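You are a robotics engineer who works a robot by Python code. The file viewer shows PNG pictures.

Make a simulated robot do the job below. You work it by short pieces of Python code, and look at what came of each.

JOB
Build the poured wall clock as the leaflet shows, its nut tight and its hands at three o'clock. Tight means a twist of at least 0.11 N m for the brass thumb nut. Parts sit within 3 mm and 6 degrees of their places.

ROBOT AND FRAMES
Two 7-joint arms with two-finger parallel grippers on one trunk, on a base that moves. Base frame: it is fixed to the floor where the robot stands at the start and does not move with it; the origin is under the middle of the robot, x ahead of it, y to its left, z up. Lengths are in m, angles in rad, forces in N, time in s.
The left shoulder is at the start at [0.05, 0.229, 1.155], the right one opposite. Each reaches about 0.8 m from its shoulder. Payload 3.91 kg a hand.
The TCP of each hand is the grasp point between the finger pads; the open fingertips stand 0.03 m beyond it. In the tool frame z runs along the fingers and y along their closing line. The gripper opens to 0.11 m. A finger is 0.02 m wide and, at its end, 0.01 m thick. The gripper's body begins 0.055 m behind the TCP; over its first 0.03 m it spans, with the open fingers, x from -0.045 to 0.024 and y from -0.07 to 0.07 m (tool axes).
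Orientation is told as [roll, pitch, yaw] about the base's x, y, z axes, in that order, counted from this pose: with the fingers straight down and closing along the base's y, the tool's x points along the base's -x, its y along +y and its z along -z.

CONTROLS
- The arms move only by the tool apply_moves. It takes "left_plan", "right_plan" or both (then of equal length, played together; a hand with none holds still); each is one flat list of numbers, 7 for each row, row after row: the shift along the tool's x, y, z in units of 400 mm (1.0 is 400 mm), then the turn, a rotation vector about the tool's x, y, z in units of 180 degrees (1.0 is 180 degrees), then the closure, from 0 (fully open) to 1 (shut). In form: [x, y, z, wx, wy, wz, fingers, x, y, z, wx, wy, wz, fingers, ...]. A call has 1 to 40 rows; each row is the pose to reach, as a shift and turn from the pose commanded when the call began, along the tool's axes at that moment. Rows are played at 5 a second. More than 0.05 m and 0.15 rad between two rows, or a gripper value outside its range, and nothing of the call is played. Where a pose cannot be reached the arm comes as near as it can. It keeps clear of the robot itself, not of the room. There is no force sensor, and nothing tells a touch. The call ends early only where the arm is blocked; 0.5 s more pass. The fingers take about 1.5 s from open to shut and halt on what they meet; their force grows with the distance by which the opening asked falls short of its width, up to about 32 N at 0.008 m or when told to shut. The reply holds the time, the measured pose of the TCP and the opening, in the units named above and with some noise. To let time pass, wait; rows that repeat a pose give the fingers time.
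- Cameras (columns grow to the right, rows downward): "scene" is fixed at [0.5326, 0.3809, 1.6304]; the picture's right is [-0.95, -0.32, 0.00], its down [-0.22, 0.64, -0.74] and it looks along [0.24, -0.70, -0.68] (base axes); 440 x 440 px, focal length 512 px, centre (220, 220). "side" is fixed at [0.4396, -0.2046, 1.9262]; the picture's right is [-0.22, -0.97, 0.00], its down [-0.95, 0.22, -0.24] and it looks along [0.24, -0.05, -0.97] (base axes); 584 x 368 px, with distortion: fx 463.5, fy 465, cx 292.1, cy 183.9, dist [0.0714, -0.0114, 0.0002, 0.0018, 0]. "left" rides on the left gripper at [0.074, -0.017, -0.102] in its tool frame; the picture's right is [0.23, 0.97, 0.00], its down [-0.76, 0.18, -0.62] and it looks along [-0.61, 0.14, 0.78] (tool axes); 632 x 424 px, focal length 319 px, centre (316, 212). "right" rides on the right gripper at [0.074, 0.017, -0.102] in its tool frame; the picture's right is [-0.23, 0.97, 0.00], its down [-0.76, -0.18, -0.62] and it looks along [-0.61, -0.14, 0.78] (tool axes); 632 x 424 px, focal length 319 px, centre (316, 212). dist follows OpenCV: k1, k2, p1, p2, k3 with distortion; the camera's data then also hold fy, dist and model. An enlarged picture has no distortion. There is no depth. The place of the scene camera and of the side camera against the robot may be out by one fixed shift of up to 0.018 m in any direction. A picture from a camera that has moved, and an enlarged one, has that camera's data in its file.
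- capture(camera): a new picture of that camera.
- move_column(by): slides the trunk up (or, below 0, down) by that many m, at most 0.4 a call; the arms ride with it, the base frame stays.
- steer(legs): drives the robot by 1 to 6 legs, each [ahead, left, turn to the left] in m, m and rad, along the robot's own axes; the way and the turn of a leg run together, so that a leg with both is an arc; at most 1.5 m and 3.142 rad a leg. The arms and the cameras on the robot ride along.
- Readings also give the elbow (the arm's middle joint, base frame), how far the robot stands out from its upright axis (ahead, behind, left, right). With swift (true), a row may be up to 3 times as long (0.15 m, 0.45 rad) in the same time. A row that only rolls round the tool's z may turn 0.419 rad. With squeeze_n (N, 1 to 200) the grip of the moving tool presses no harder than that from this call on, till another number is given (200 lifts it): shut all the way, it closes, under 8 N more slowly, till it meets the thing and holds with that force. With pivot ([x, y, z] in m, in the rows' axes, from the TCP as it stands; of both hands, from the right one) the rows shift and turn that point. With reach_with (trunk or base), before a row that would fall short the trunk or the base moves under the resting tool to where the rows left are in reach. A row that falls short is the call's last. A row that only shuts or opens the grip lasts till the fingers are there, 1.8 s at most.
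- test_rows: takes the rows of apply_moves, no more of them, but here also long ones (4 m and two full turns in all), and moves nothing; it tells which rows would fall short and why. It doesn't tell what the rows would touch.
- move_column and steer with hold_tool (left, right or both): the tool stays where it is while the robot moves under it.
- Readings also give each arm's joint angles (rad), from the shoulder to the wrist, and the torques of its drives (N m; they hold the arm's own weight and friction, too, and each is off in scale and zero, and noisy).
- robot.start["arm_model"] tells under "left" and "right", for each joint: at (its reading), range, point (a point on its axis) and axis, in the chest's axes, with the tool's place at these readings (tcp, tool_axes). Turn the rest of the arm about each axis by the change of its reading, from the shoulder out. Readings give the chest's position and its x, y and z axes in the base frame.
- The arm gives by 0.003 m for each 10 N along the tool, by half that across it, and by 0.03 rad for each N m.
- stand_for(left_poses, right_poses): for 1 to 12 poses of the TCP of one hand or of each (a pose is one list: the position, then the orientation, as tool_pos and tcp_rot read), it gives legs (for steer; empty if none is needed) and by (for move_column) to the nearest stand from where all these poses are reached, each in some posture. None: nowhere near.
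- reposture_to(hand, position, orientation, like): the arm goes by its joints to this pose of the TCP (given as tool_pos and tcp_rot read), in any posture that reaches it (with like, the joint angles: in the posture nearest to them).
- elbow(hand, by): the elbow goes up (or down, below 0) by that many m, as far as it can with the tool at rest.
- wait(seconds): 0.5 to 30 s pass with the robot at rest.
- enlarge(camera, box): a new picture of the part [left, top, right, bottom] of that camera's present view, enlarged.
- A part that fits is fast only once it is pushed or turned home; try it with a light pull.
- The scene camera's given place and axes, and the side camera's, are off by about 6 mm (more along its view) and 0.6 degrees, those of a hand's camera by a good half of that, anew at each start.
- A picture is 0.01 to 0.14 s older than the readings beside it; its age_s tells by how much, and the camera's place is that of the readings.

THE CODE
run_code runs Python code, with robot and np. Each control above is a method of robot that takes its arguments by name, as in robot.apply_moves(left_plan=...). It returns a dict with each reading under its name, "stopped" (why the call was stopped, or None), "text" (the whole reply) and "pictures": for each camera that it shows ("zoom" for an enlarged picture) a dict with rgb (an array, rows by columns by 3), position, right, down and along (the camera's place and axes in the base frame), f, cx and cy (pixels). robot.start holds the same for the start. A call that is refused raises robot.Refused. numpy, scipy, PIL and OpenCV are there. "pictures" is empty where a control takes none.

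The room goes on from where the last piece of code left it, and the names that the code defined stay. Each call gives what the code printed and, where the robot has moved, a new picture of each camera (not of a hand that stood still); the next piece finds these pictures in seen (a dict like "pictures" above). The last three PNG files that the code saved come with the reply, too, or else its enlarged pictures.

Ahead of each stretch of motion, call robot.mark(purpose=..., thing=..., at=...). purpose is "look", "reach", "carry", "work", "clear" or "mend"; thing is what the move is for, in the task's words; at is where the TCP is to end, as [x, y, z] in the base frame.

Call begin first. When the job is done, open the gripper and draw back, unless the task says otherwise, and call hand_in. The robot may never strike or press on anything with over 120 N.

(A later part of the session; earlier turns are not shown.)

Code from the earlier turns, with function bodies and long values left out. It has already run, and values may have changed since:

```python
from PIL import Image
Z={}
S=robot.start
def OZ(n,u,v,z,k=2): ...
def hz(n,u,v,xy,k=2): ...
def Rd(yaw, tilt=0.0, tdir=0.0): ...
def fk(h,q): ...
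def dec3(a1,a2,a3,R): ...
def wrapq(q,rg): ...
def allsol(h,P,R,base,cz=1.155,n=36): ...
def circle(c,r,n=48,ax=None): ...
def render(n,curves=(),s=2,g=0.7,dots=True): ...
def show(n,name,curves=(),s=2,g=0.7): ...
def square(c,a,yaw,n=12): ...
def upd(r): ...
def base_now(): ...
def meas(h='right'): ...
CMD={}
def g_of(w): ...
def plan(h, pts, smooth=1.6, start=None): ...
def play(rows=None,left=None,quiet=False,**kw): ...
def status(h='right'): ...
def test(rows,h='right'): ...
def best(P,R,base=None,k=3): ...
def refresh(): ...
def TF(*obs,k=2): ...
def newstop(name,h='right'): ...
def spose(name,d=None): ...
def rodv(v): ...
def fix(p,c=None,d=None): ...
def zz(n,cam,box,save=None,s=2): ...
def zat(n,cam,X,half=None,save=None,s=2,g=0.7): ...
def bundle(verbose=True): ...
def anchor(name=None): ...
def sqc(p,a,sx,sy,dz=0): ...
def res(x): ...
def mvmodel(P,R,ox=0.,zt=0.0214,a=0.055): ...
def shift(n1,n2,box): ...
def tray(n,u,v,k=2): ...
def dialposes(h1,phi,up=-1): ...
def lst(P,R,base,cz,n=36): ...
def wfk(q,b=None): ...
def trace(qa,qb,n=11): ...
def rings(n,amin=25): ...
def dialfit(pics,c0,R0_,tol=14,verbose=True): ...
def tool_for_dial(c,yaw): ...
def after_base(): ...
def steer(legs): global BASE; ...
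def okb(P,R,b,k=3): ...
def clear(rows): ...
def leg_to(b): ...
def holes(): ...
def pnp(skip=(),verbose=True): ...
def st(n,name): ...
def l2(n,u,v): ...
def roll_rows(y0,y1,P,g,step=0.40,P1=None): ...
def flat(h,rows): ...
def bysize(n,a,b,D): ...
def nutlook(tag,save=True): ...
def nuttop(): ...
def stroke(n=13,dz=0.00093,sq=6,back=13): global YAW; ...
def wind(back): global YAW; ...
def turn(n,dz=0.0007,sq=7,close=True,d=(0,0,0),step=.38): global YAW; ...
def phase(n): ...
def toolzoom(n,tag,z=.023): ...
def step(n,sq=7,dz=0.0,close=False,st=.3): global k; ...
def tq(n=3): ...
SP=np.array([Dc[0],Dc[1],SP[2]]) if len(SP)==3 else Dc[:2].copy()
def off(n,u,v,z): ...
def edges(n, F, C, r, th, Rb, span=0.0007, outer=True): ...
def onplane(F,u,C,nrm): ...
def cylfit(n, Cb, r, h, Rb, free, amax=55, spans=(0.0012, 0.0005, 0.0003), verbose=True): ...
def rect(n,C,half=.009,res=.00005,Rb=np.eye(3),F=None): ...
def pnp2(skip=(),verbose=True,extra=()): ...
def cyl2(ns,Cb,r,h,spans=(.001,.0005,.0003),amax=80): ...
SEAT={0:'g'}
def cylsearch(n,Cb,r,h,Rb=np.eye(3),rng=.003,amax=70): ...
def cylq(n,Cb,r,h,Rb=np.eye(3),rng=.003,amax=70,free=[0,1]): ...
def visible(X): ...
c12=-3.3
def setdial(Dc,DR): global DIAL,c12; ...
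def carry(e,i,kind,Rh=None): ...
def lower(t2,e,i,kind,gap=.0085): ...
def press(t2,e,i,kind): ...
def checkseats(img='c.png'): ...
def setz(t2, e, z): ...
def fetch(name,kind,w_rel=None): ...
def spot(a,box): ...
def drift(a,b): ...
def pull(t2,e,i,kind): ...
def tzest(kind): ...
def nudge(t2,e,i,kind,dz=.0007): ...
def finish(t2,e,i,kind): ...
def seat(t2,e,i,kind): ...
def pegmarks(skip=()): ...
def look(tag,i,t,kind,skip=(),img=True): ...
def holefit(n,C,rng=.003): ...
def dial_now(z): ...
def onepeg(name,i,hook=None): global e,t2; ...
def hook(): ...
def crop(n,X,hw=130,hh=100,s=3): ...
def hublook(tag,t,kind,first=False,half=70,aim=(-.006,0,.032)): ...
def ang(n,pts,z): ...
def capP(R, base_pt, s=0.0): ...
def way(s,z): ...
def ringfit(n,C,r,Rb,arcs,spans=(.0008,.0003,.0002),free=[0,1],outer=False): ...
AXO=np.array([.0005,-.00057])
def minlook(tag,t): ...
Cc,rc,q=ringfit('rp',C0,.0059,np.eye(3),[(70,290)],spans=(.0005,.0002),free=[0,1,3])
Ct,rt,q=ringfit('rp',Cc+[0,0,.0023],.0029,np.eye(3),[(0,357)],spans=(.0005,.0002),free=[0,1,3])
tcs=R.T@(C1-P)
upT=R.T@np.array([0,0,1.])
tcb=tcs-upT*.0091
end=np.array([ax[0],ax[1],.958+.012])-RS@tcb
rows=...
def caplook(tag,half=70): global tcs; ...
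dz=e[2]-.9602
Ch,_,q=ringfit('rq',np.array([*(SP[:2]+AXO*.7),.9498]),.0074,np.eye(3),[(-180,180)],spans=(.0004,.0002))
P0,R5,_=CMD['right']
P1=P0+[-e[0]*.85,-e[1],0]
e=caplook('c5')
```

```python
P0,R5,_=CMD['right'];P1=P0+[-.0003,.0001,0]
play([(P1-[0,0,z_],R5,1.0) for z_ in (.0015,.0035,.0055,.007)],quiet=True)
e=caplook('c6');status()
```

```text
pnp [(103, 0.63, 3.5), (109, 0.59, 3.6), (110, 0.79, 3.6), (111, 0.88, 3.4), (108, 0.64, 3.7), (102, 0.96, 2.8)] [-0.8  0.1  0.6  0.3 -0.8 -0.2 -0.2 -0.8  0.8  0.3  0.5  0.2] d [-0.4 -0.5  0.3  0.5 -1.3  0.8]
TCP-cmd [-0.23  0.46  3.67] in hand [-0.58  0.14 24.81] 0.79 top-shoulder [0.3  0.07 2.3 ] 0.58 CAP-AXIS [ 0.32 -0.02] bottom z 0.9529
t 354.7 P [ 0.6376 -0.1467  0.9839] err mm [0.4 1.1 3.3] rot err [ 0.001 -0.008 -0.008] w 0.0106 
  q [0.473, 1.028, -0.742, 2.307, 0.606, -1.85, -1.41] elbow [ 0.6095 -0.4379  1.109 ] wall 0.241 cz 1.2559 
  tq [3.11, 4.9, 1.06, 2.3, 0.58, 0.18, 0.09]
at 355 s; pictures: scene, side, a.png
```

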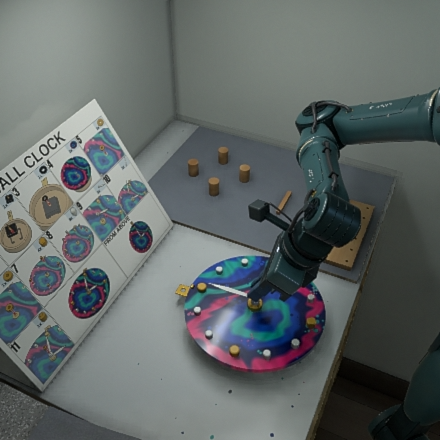

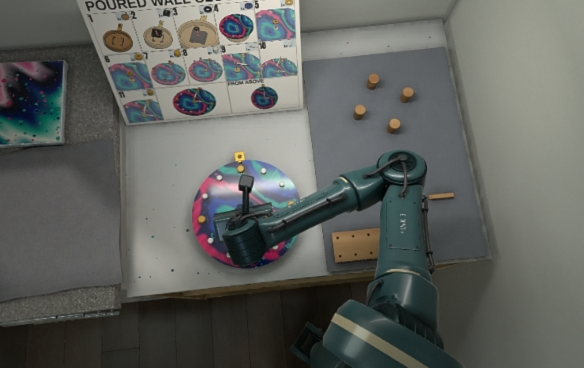

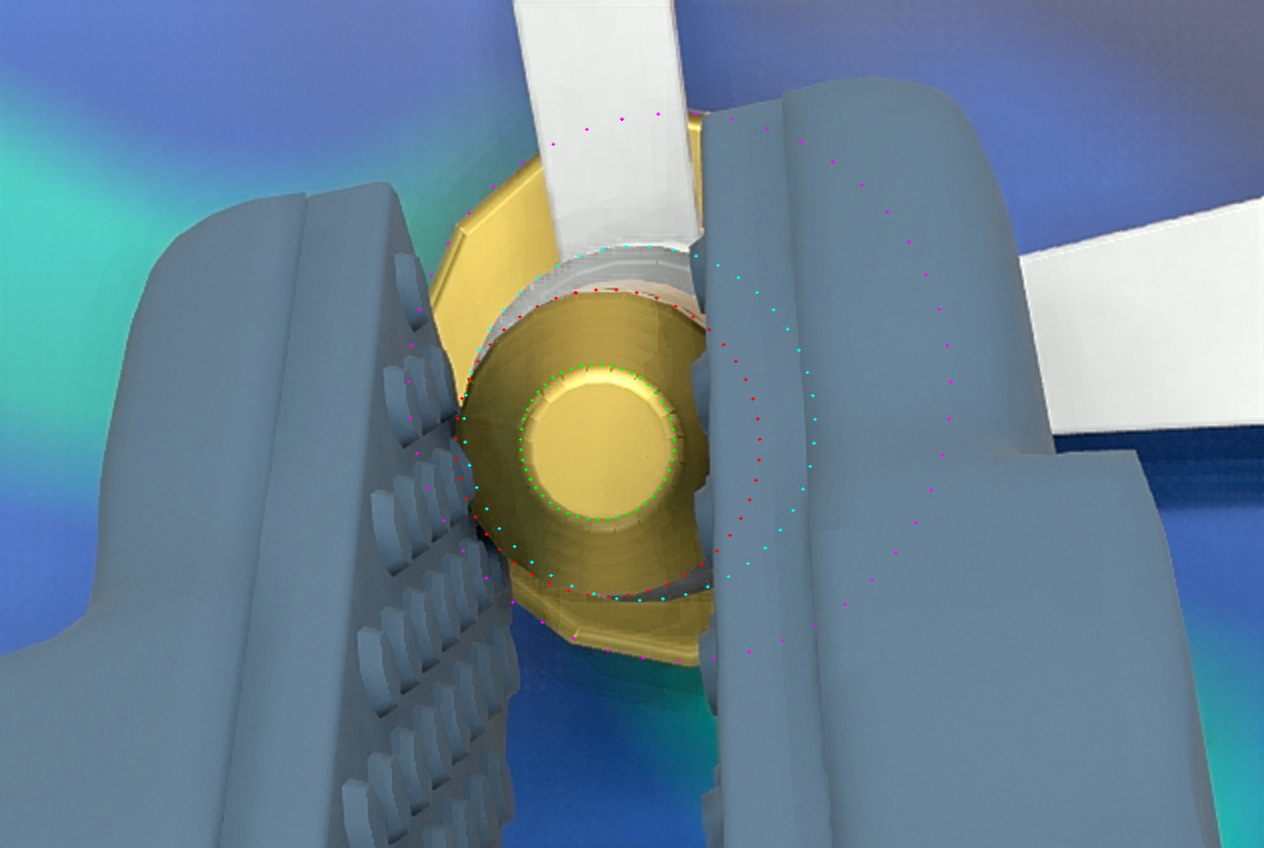

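```python
P0,R5,_=CMD['right'];P1=P0+[-.0001,0,0]
play([(P1-[0,0,z_],R5,1.0) for z_ in (.0015,.003)],quiet=True)
e=caplook('c7');status();zat('sq','scene',[SP[0],SP[1],.955],half=37,save='b.png')
```

```text
pnp [(103, 0.53, 3.5), (109, 0.62, 3.7), (110, 0.76, 3.6), (111, 0.89, 3.5), (108, 0.53, 3.7), (102, 0.96, 2.8)] [-1.5 -0.2  0.8  0.3 -0.8 -0.3 -0.1 -1.   0.8  0.6  0.5  0.5] d [-1.1 -0.8 -0.1  0.8 -1.   0.7]
TCP-cmd [-0.45  0.16  5.67] in hand [-0.58  0.17 24.81] 0.83 top-shoulder [0.3  0.15 2.3 ] 0.6 CAP-AXIS [ 0.13 -0.27] bottom z 0.952
t 355.3 P [ 0.6375 -0.1471  0.9831] err mm [0.4 0.7 5.5] rot err [ 0.001 -0.011 -0.003] w 0.0106 
  q [0.469, 1.03, -0.745, 2.307, 0.599, -1.843, -1.414] elbow [ 0.6095 -0.4379  1.109 ] wall 0.241 cz 1.2559 
  tq [2.74, 4.59, 0.53, 1.26, 0.61, 0.57, -0.02]
at 355 s; pictures: scene, side, a.png, b.png
```

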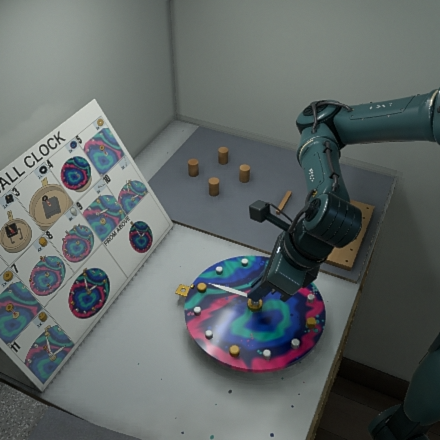

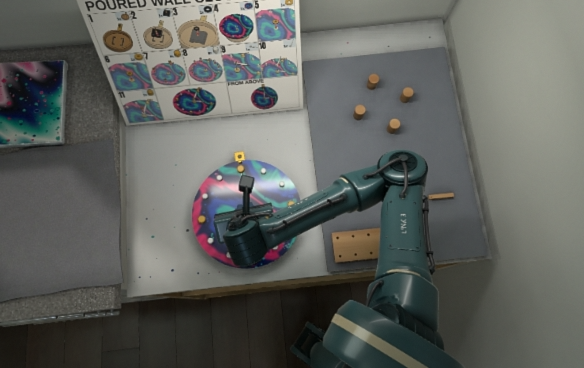

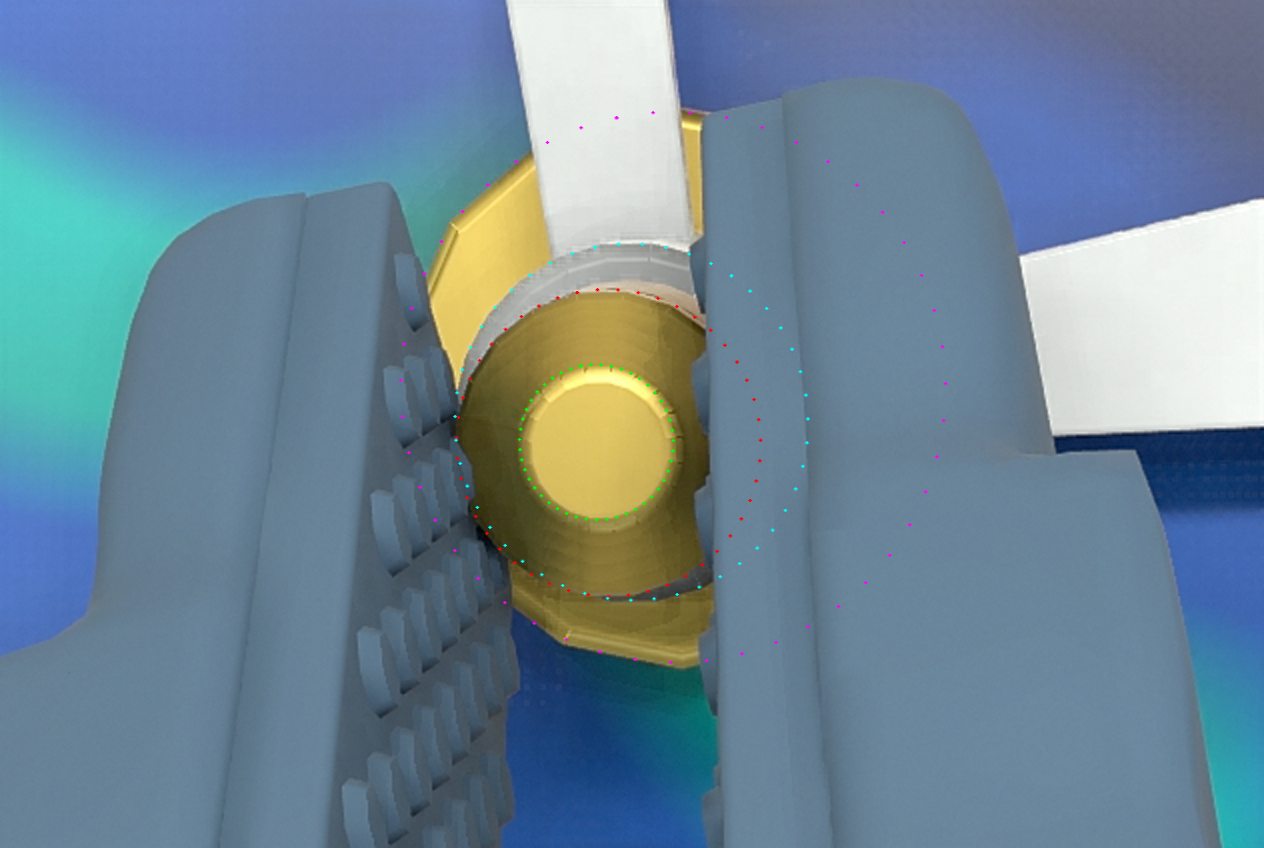

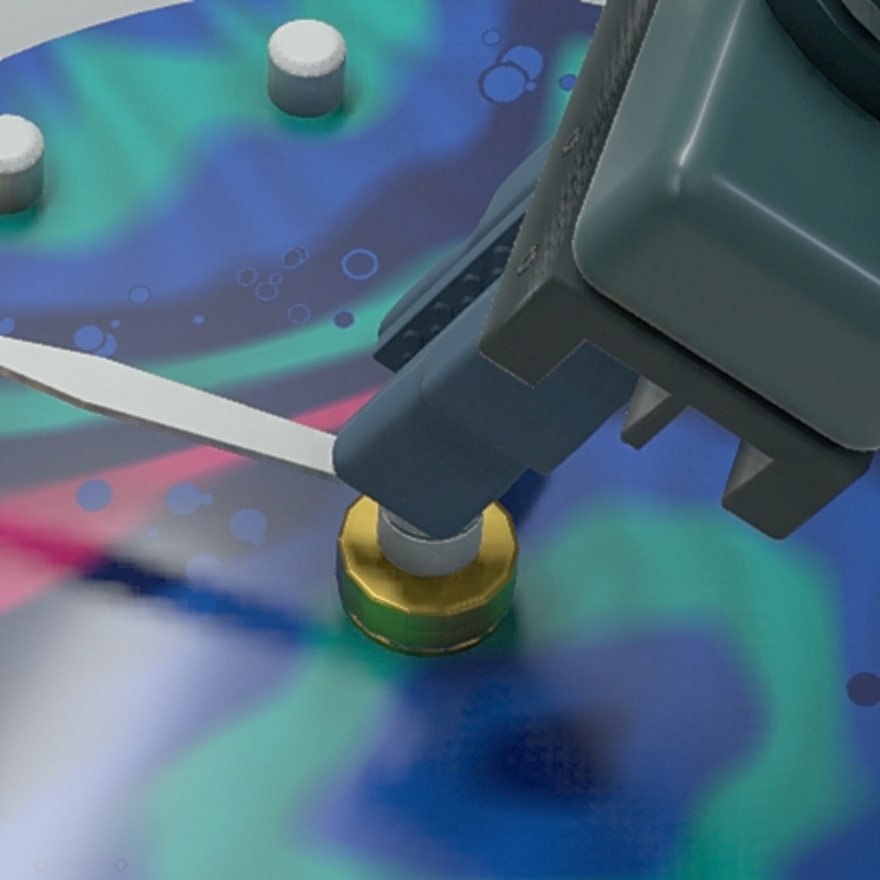

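```python
P0,R5,_=CMD['right']
play([(P0-[0,0,.0016],R5,1.0)],quiet=True)
e1=caplook('c8');status()
if e[2]-e1[2]<.0003:
    P,R=spose('c8');P0=CMD['right'][0];dz=(P-P0)[2]+.0014
    play([(P0+[0,0,dz*s_],R5,1.0) for s_ in (.4,.8,1.)],quiet=True)
    e2=caplook('c9');status()
```

```text
pnp [(103, 0.6, 3.5), (109, 0.61, 3.6), (110, 0.8, 3.6), (111, 0.9, 3.4), (108, 0.65, 3.7), (102, 0.97, 2.8)] [-1.4 -0.1  0.7  0.3 -0.8 -0.3 -0.2 -1.   1.1  0.5  0.6  0.5] d [-1.1 -0.8 -0.   0.7 -1.4  1.1]
TCP-cmd [-0.45  0.23  7.21] in hand [-0.59  0.18 24.81] 0.81 top-shoulder [0.32 0.11 2.3 ] 0.54 CAP-AXIS [ 0.15 -0.2 ] bottom z 0.9519
t 355.6 P [ 0.6375 -0.1471  0.983 ] err mm [0.4 0.7 7. ] rot err [ 0.001 -0.011 -0.003] w 0.0105 
  q [0.469, 1.03, -0.745, 2.307, 0.597, -1.843, -1.414] elbow [ 0.6095 -0.4379  1.109 ] wall 0.241 cz 1.2559 
  tq [1.39, 4.54, -0.32, 0.49, 0.73, 0.72, 0.09]
pnp [(103, 0.7, 3.5), (109, 0.57, 3.6), (110, 0.81, 3.6), (111, 0.85, 3.4), (108, 0.65, 3.7), (102, 0.91, 2.8)] [-1.5 -0.   0.8  0.3 -0.8 -0.4 -0.1 -1.1  1.1  0.9  0.4  0.3] d [-0.7 -0.5 -0.   0.8 -1.1  1.4]
TCP-cmd [-0.23  0.31 -1.29] in hand [-0.59  0.19 24.8 ] 0.74 top-shoulder [0.27 0.12 2.3 ] 0.58 CAP-AXIS [ 0.12 -0.17] bottom z 0.9519
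t 356.4 P [ 0.6376 -0.1471  0.9831] err mm [ 0.5  0.7 -1.5] rot err [-0.001 -0.004 -0.002] w 0.0105 
  q [0.471, 1.033, -0.742, 2.311, 0.609, -1.845, -1.414] elbow [ 0.6087 -0.4382  1.1089] wall 0.241 cz 1.2543 
  tq [6.7, 6.4, 3.63, 3.9, 0.12, -0.37, -0.01]
at 356 s; pictures: scene, side, a.png
```

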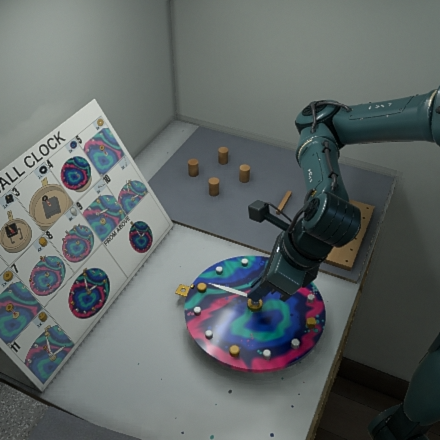

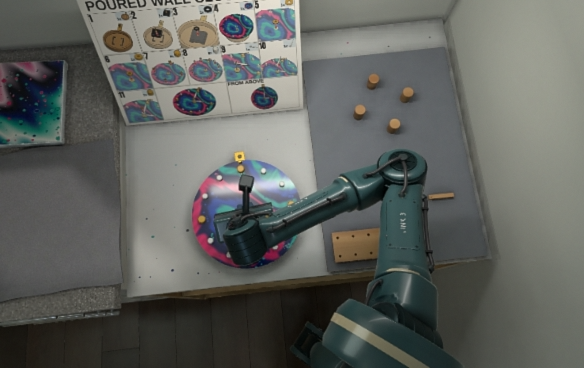

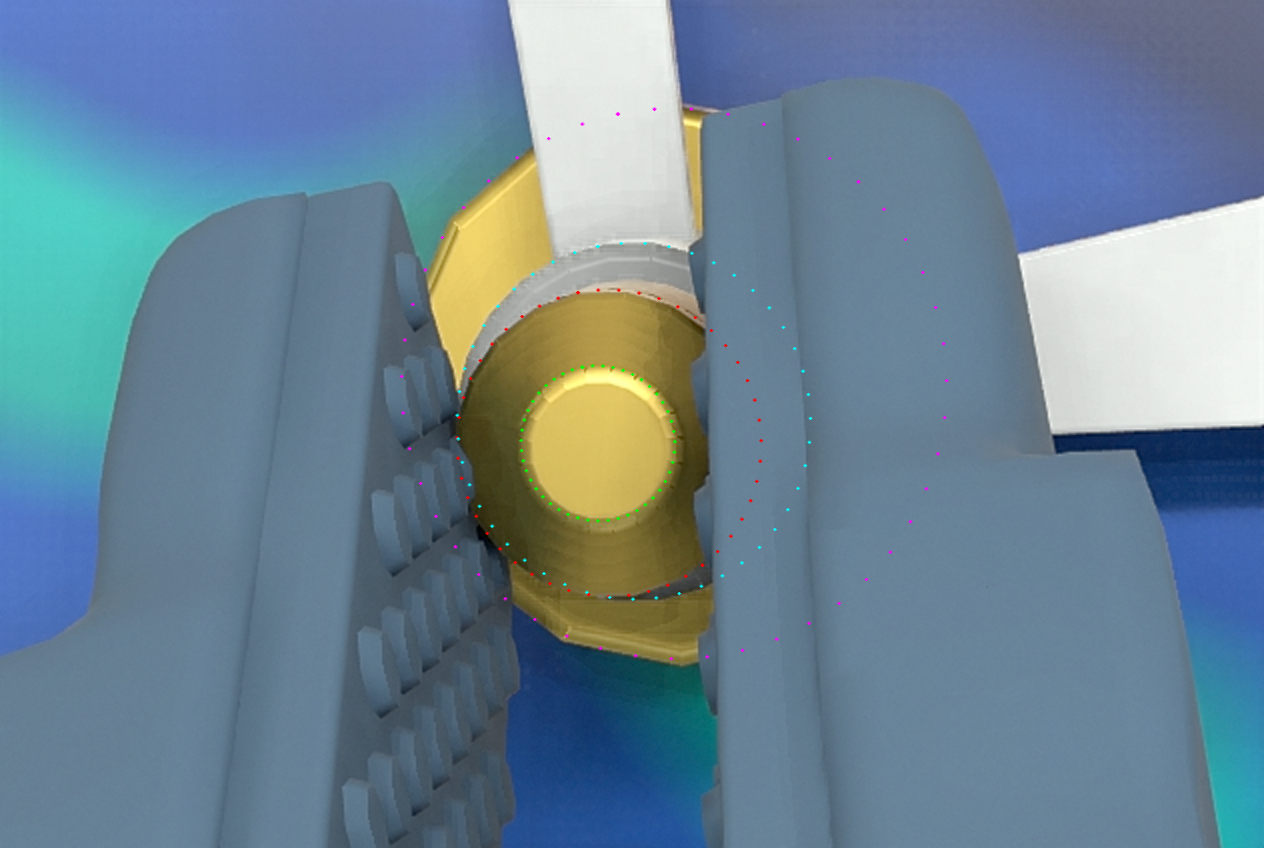

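```python
P0,R5,_=CMD['right'];st0=(P0-[0,0,.0012],R5,g_of(.028));park=[.73,-.39,1.06]
rows=plan('right',[(P0+[0,0,.03],R5,None,.014),(P0+[.015,-.03,.06],Rd(180,20,0),.045,.03),(park,Rd(170),.11,.04)],smooth=1.8,start=st0)
clear(rows);test([st0]+rows)
robot.mark(purpose='clear',thing='brass cap',at=park)
play([st0]+rows)
setdial(*dial_now(.9208));show('sdD','a.png')
zat('sq','scene',[SP[0],SP[1],.945],half=37,save='b.png');zz('lf3','side',[235,75,295,120],save='c.png')
```

```text
lowest 0.956 wall 0.248 wrist z 1.156 wrist wall 0.303
every row is in reach
t 359.5 P [ 0.7291 -0.3904  1.0611] err mm [-0.9 -0.4  1.1] rot err [ 0.002 -0.005 -0.004] w 0.1097 
  q [0.555, 2.093, -0.965, 1.955, 1.883, -1.108, -2.199] elbow [ 0.516  -0.5621  1.3793] wall 0.107 cz 1.2526 
  tq [1.04, 10.28, 3.98, -1.38, 0.02, -0.02, 0.04]
dial [ 0.6471 -0.1472] -2.84 n 24 med err 0.36
at 359 s; pictures: scene, right, side, a.png, b.png, c.png
```

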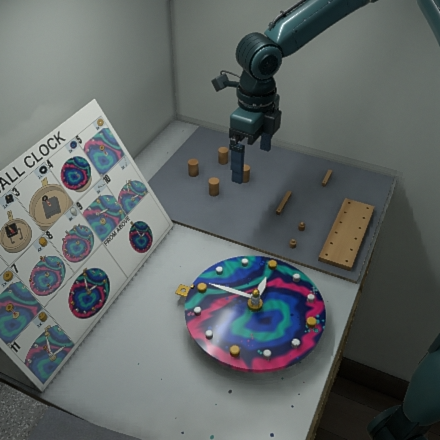

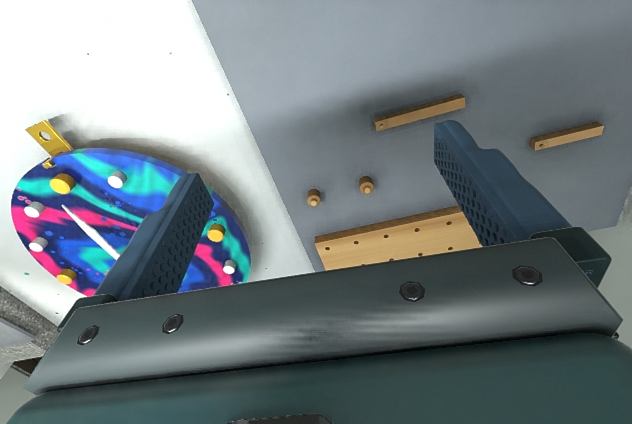

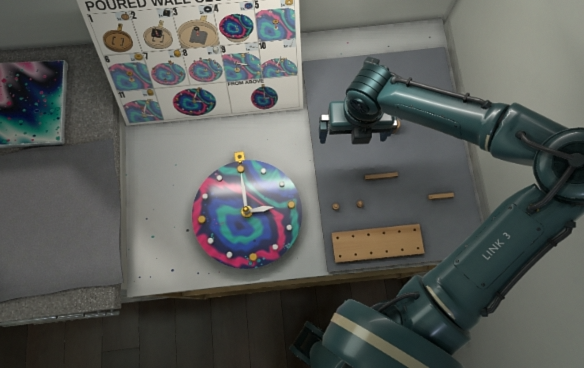

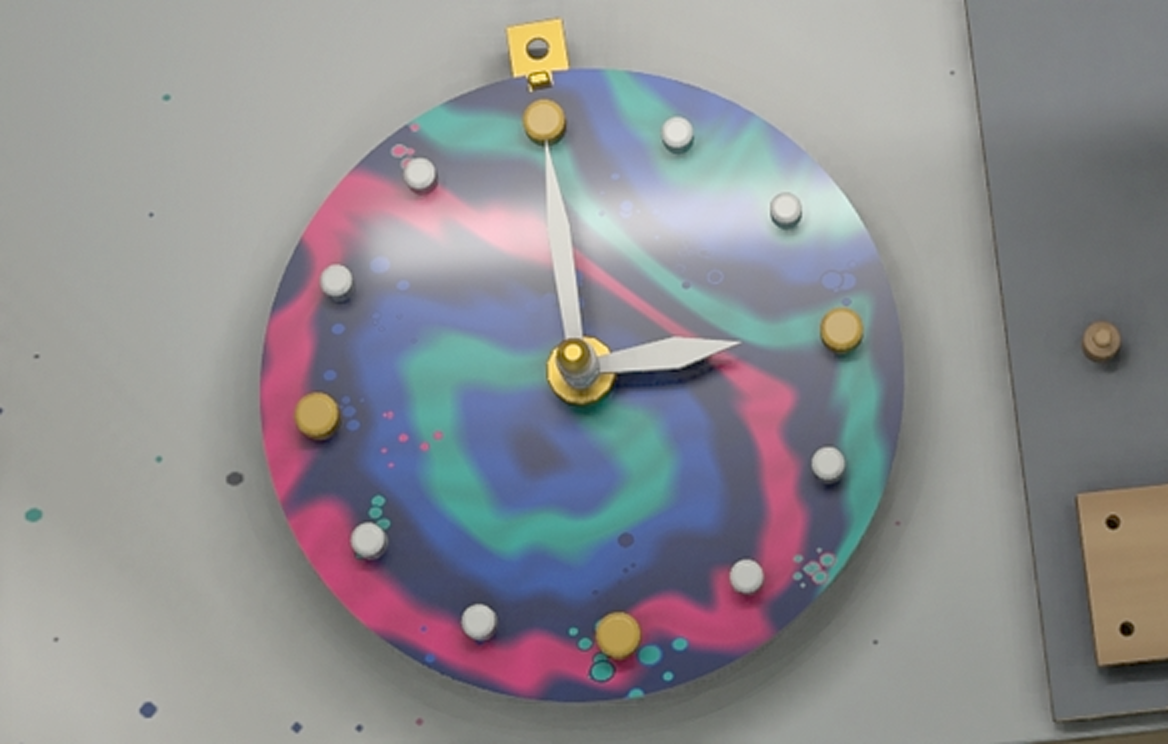

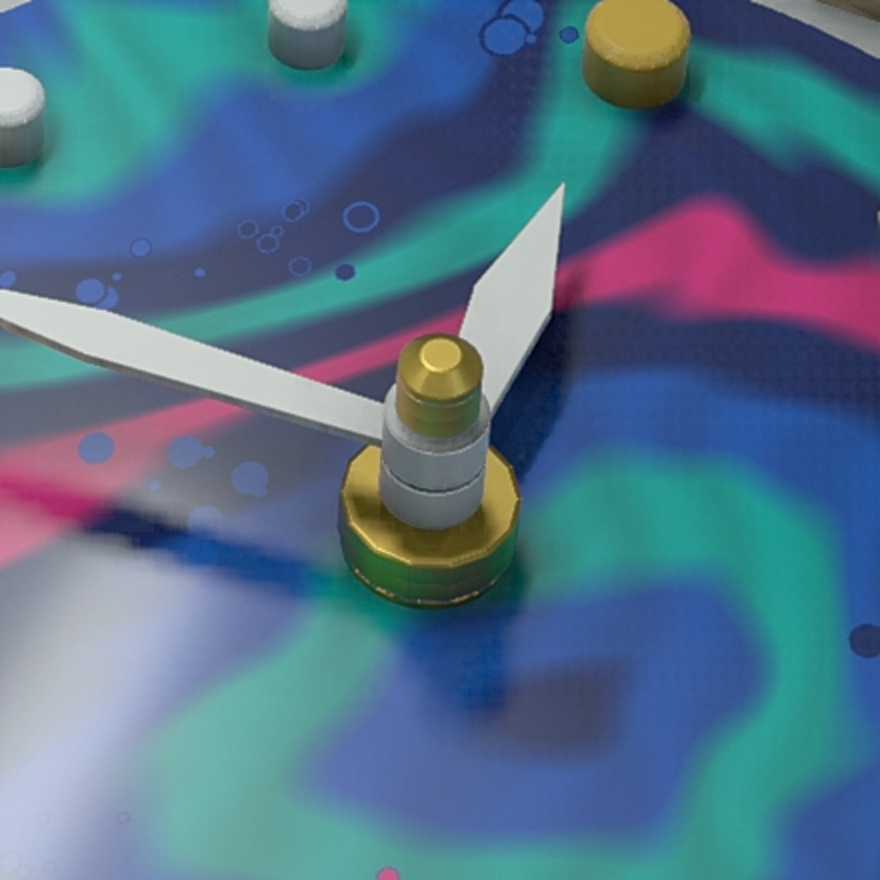

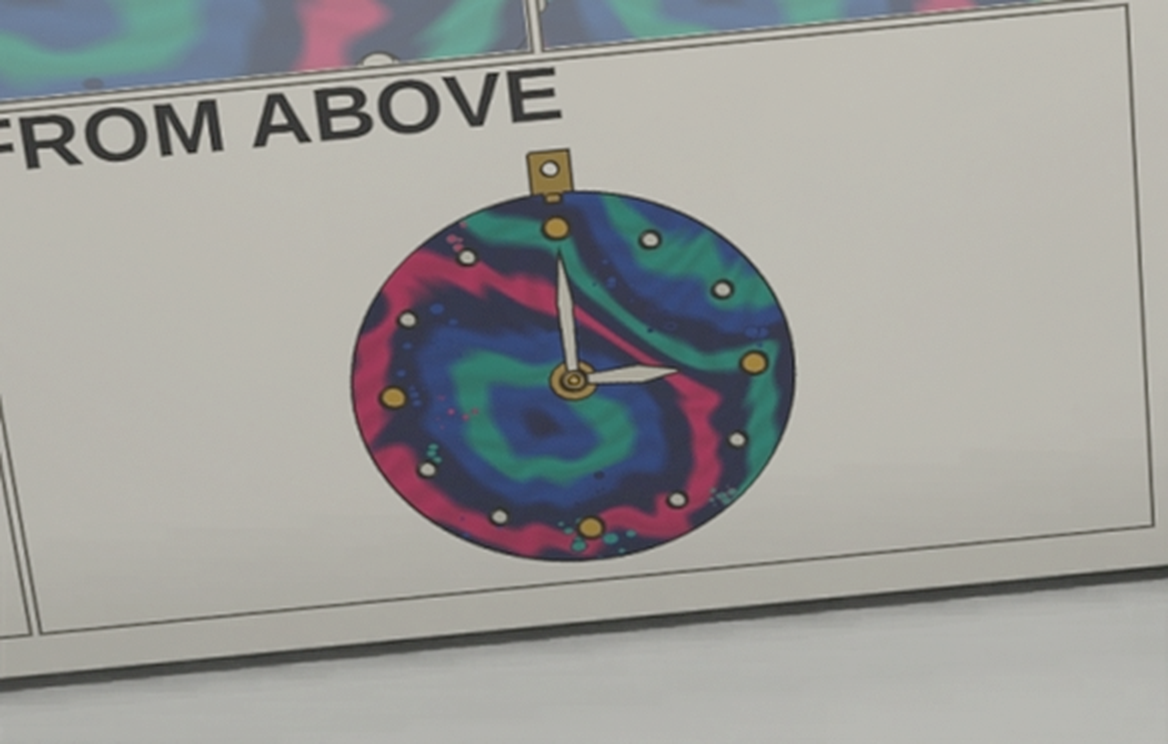

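```python
ax=SP[:2]+AXO*.7
for nm,u,v,z_ in (('minute',546,140,.9432),('hour',740,342,.935)):
    X=OZ('sdD',u,v,z_)[:2]-ax;print(nm,round(float(np.degrees(np.arctan2(X[1],X[0]))-c12),1),round(float(np.hypot(*X)),4))
F=fix(Z['sq']);v=F['position'][:2]-ax;v/=np.linalg.norm(v)
print('cap top',hz('sq',440,355,ax)[2],'cap bottom',hz('sq',437,438,ax+v*.0059)[2],'minute hub top',hz('sq',435,452,ax+v*.0074)[2],'hour hub bottom',hz('sq',430,528,ax+v*.0074)[2])
a=np.hstack([S['pictures']['side']['rgb'],seen['side']['rgb']]);b=np.hstack([S['pictures']['scene']['rgb'],seen['scene']['rgb']])
Image.fromarray(a).save('a.png');Image.fromarray(b).save('b.png')
```

```text
minute 0.2 0.0856
hour -90.3 0.0591
cap top 0.9625203405307361 cap bottom 0.9516578975857479 minute hub top 0.950413847690194 hour hub bottom 0.9333761891271833
at 359 s; pictures: a.png, b.png
```

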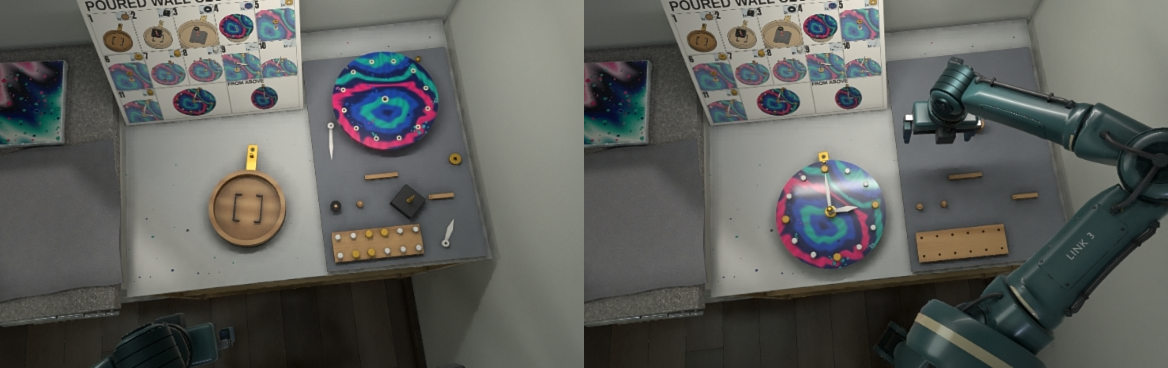

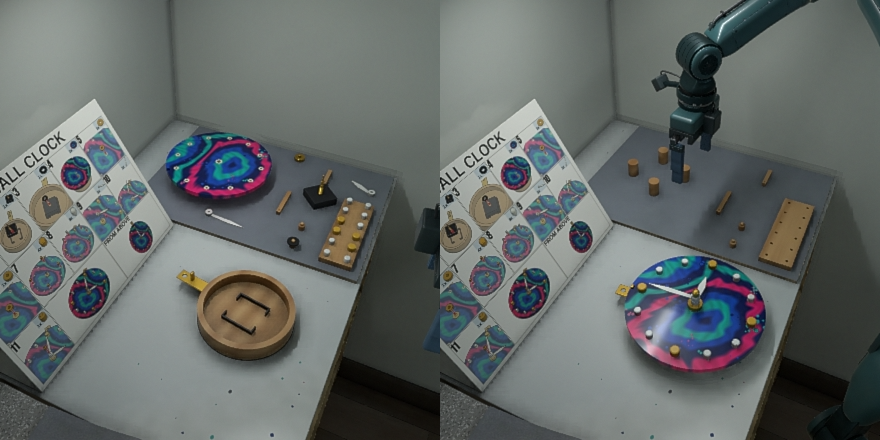

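Request:
hand_in()

```text
Handed in.
```

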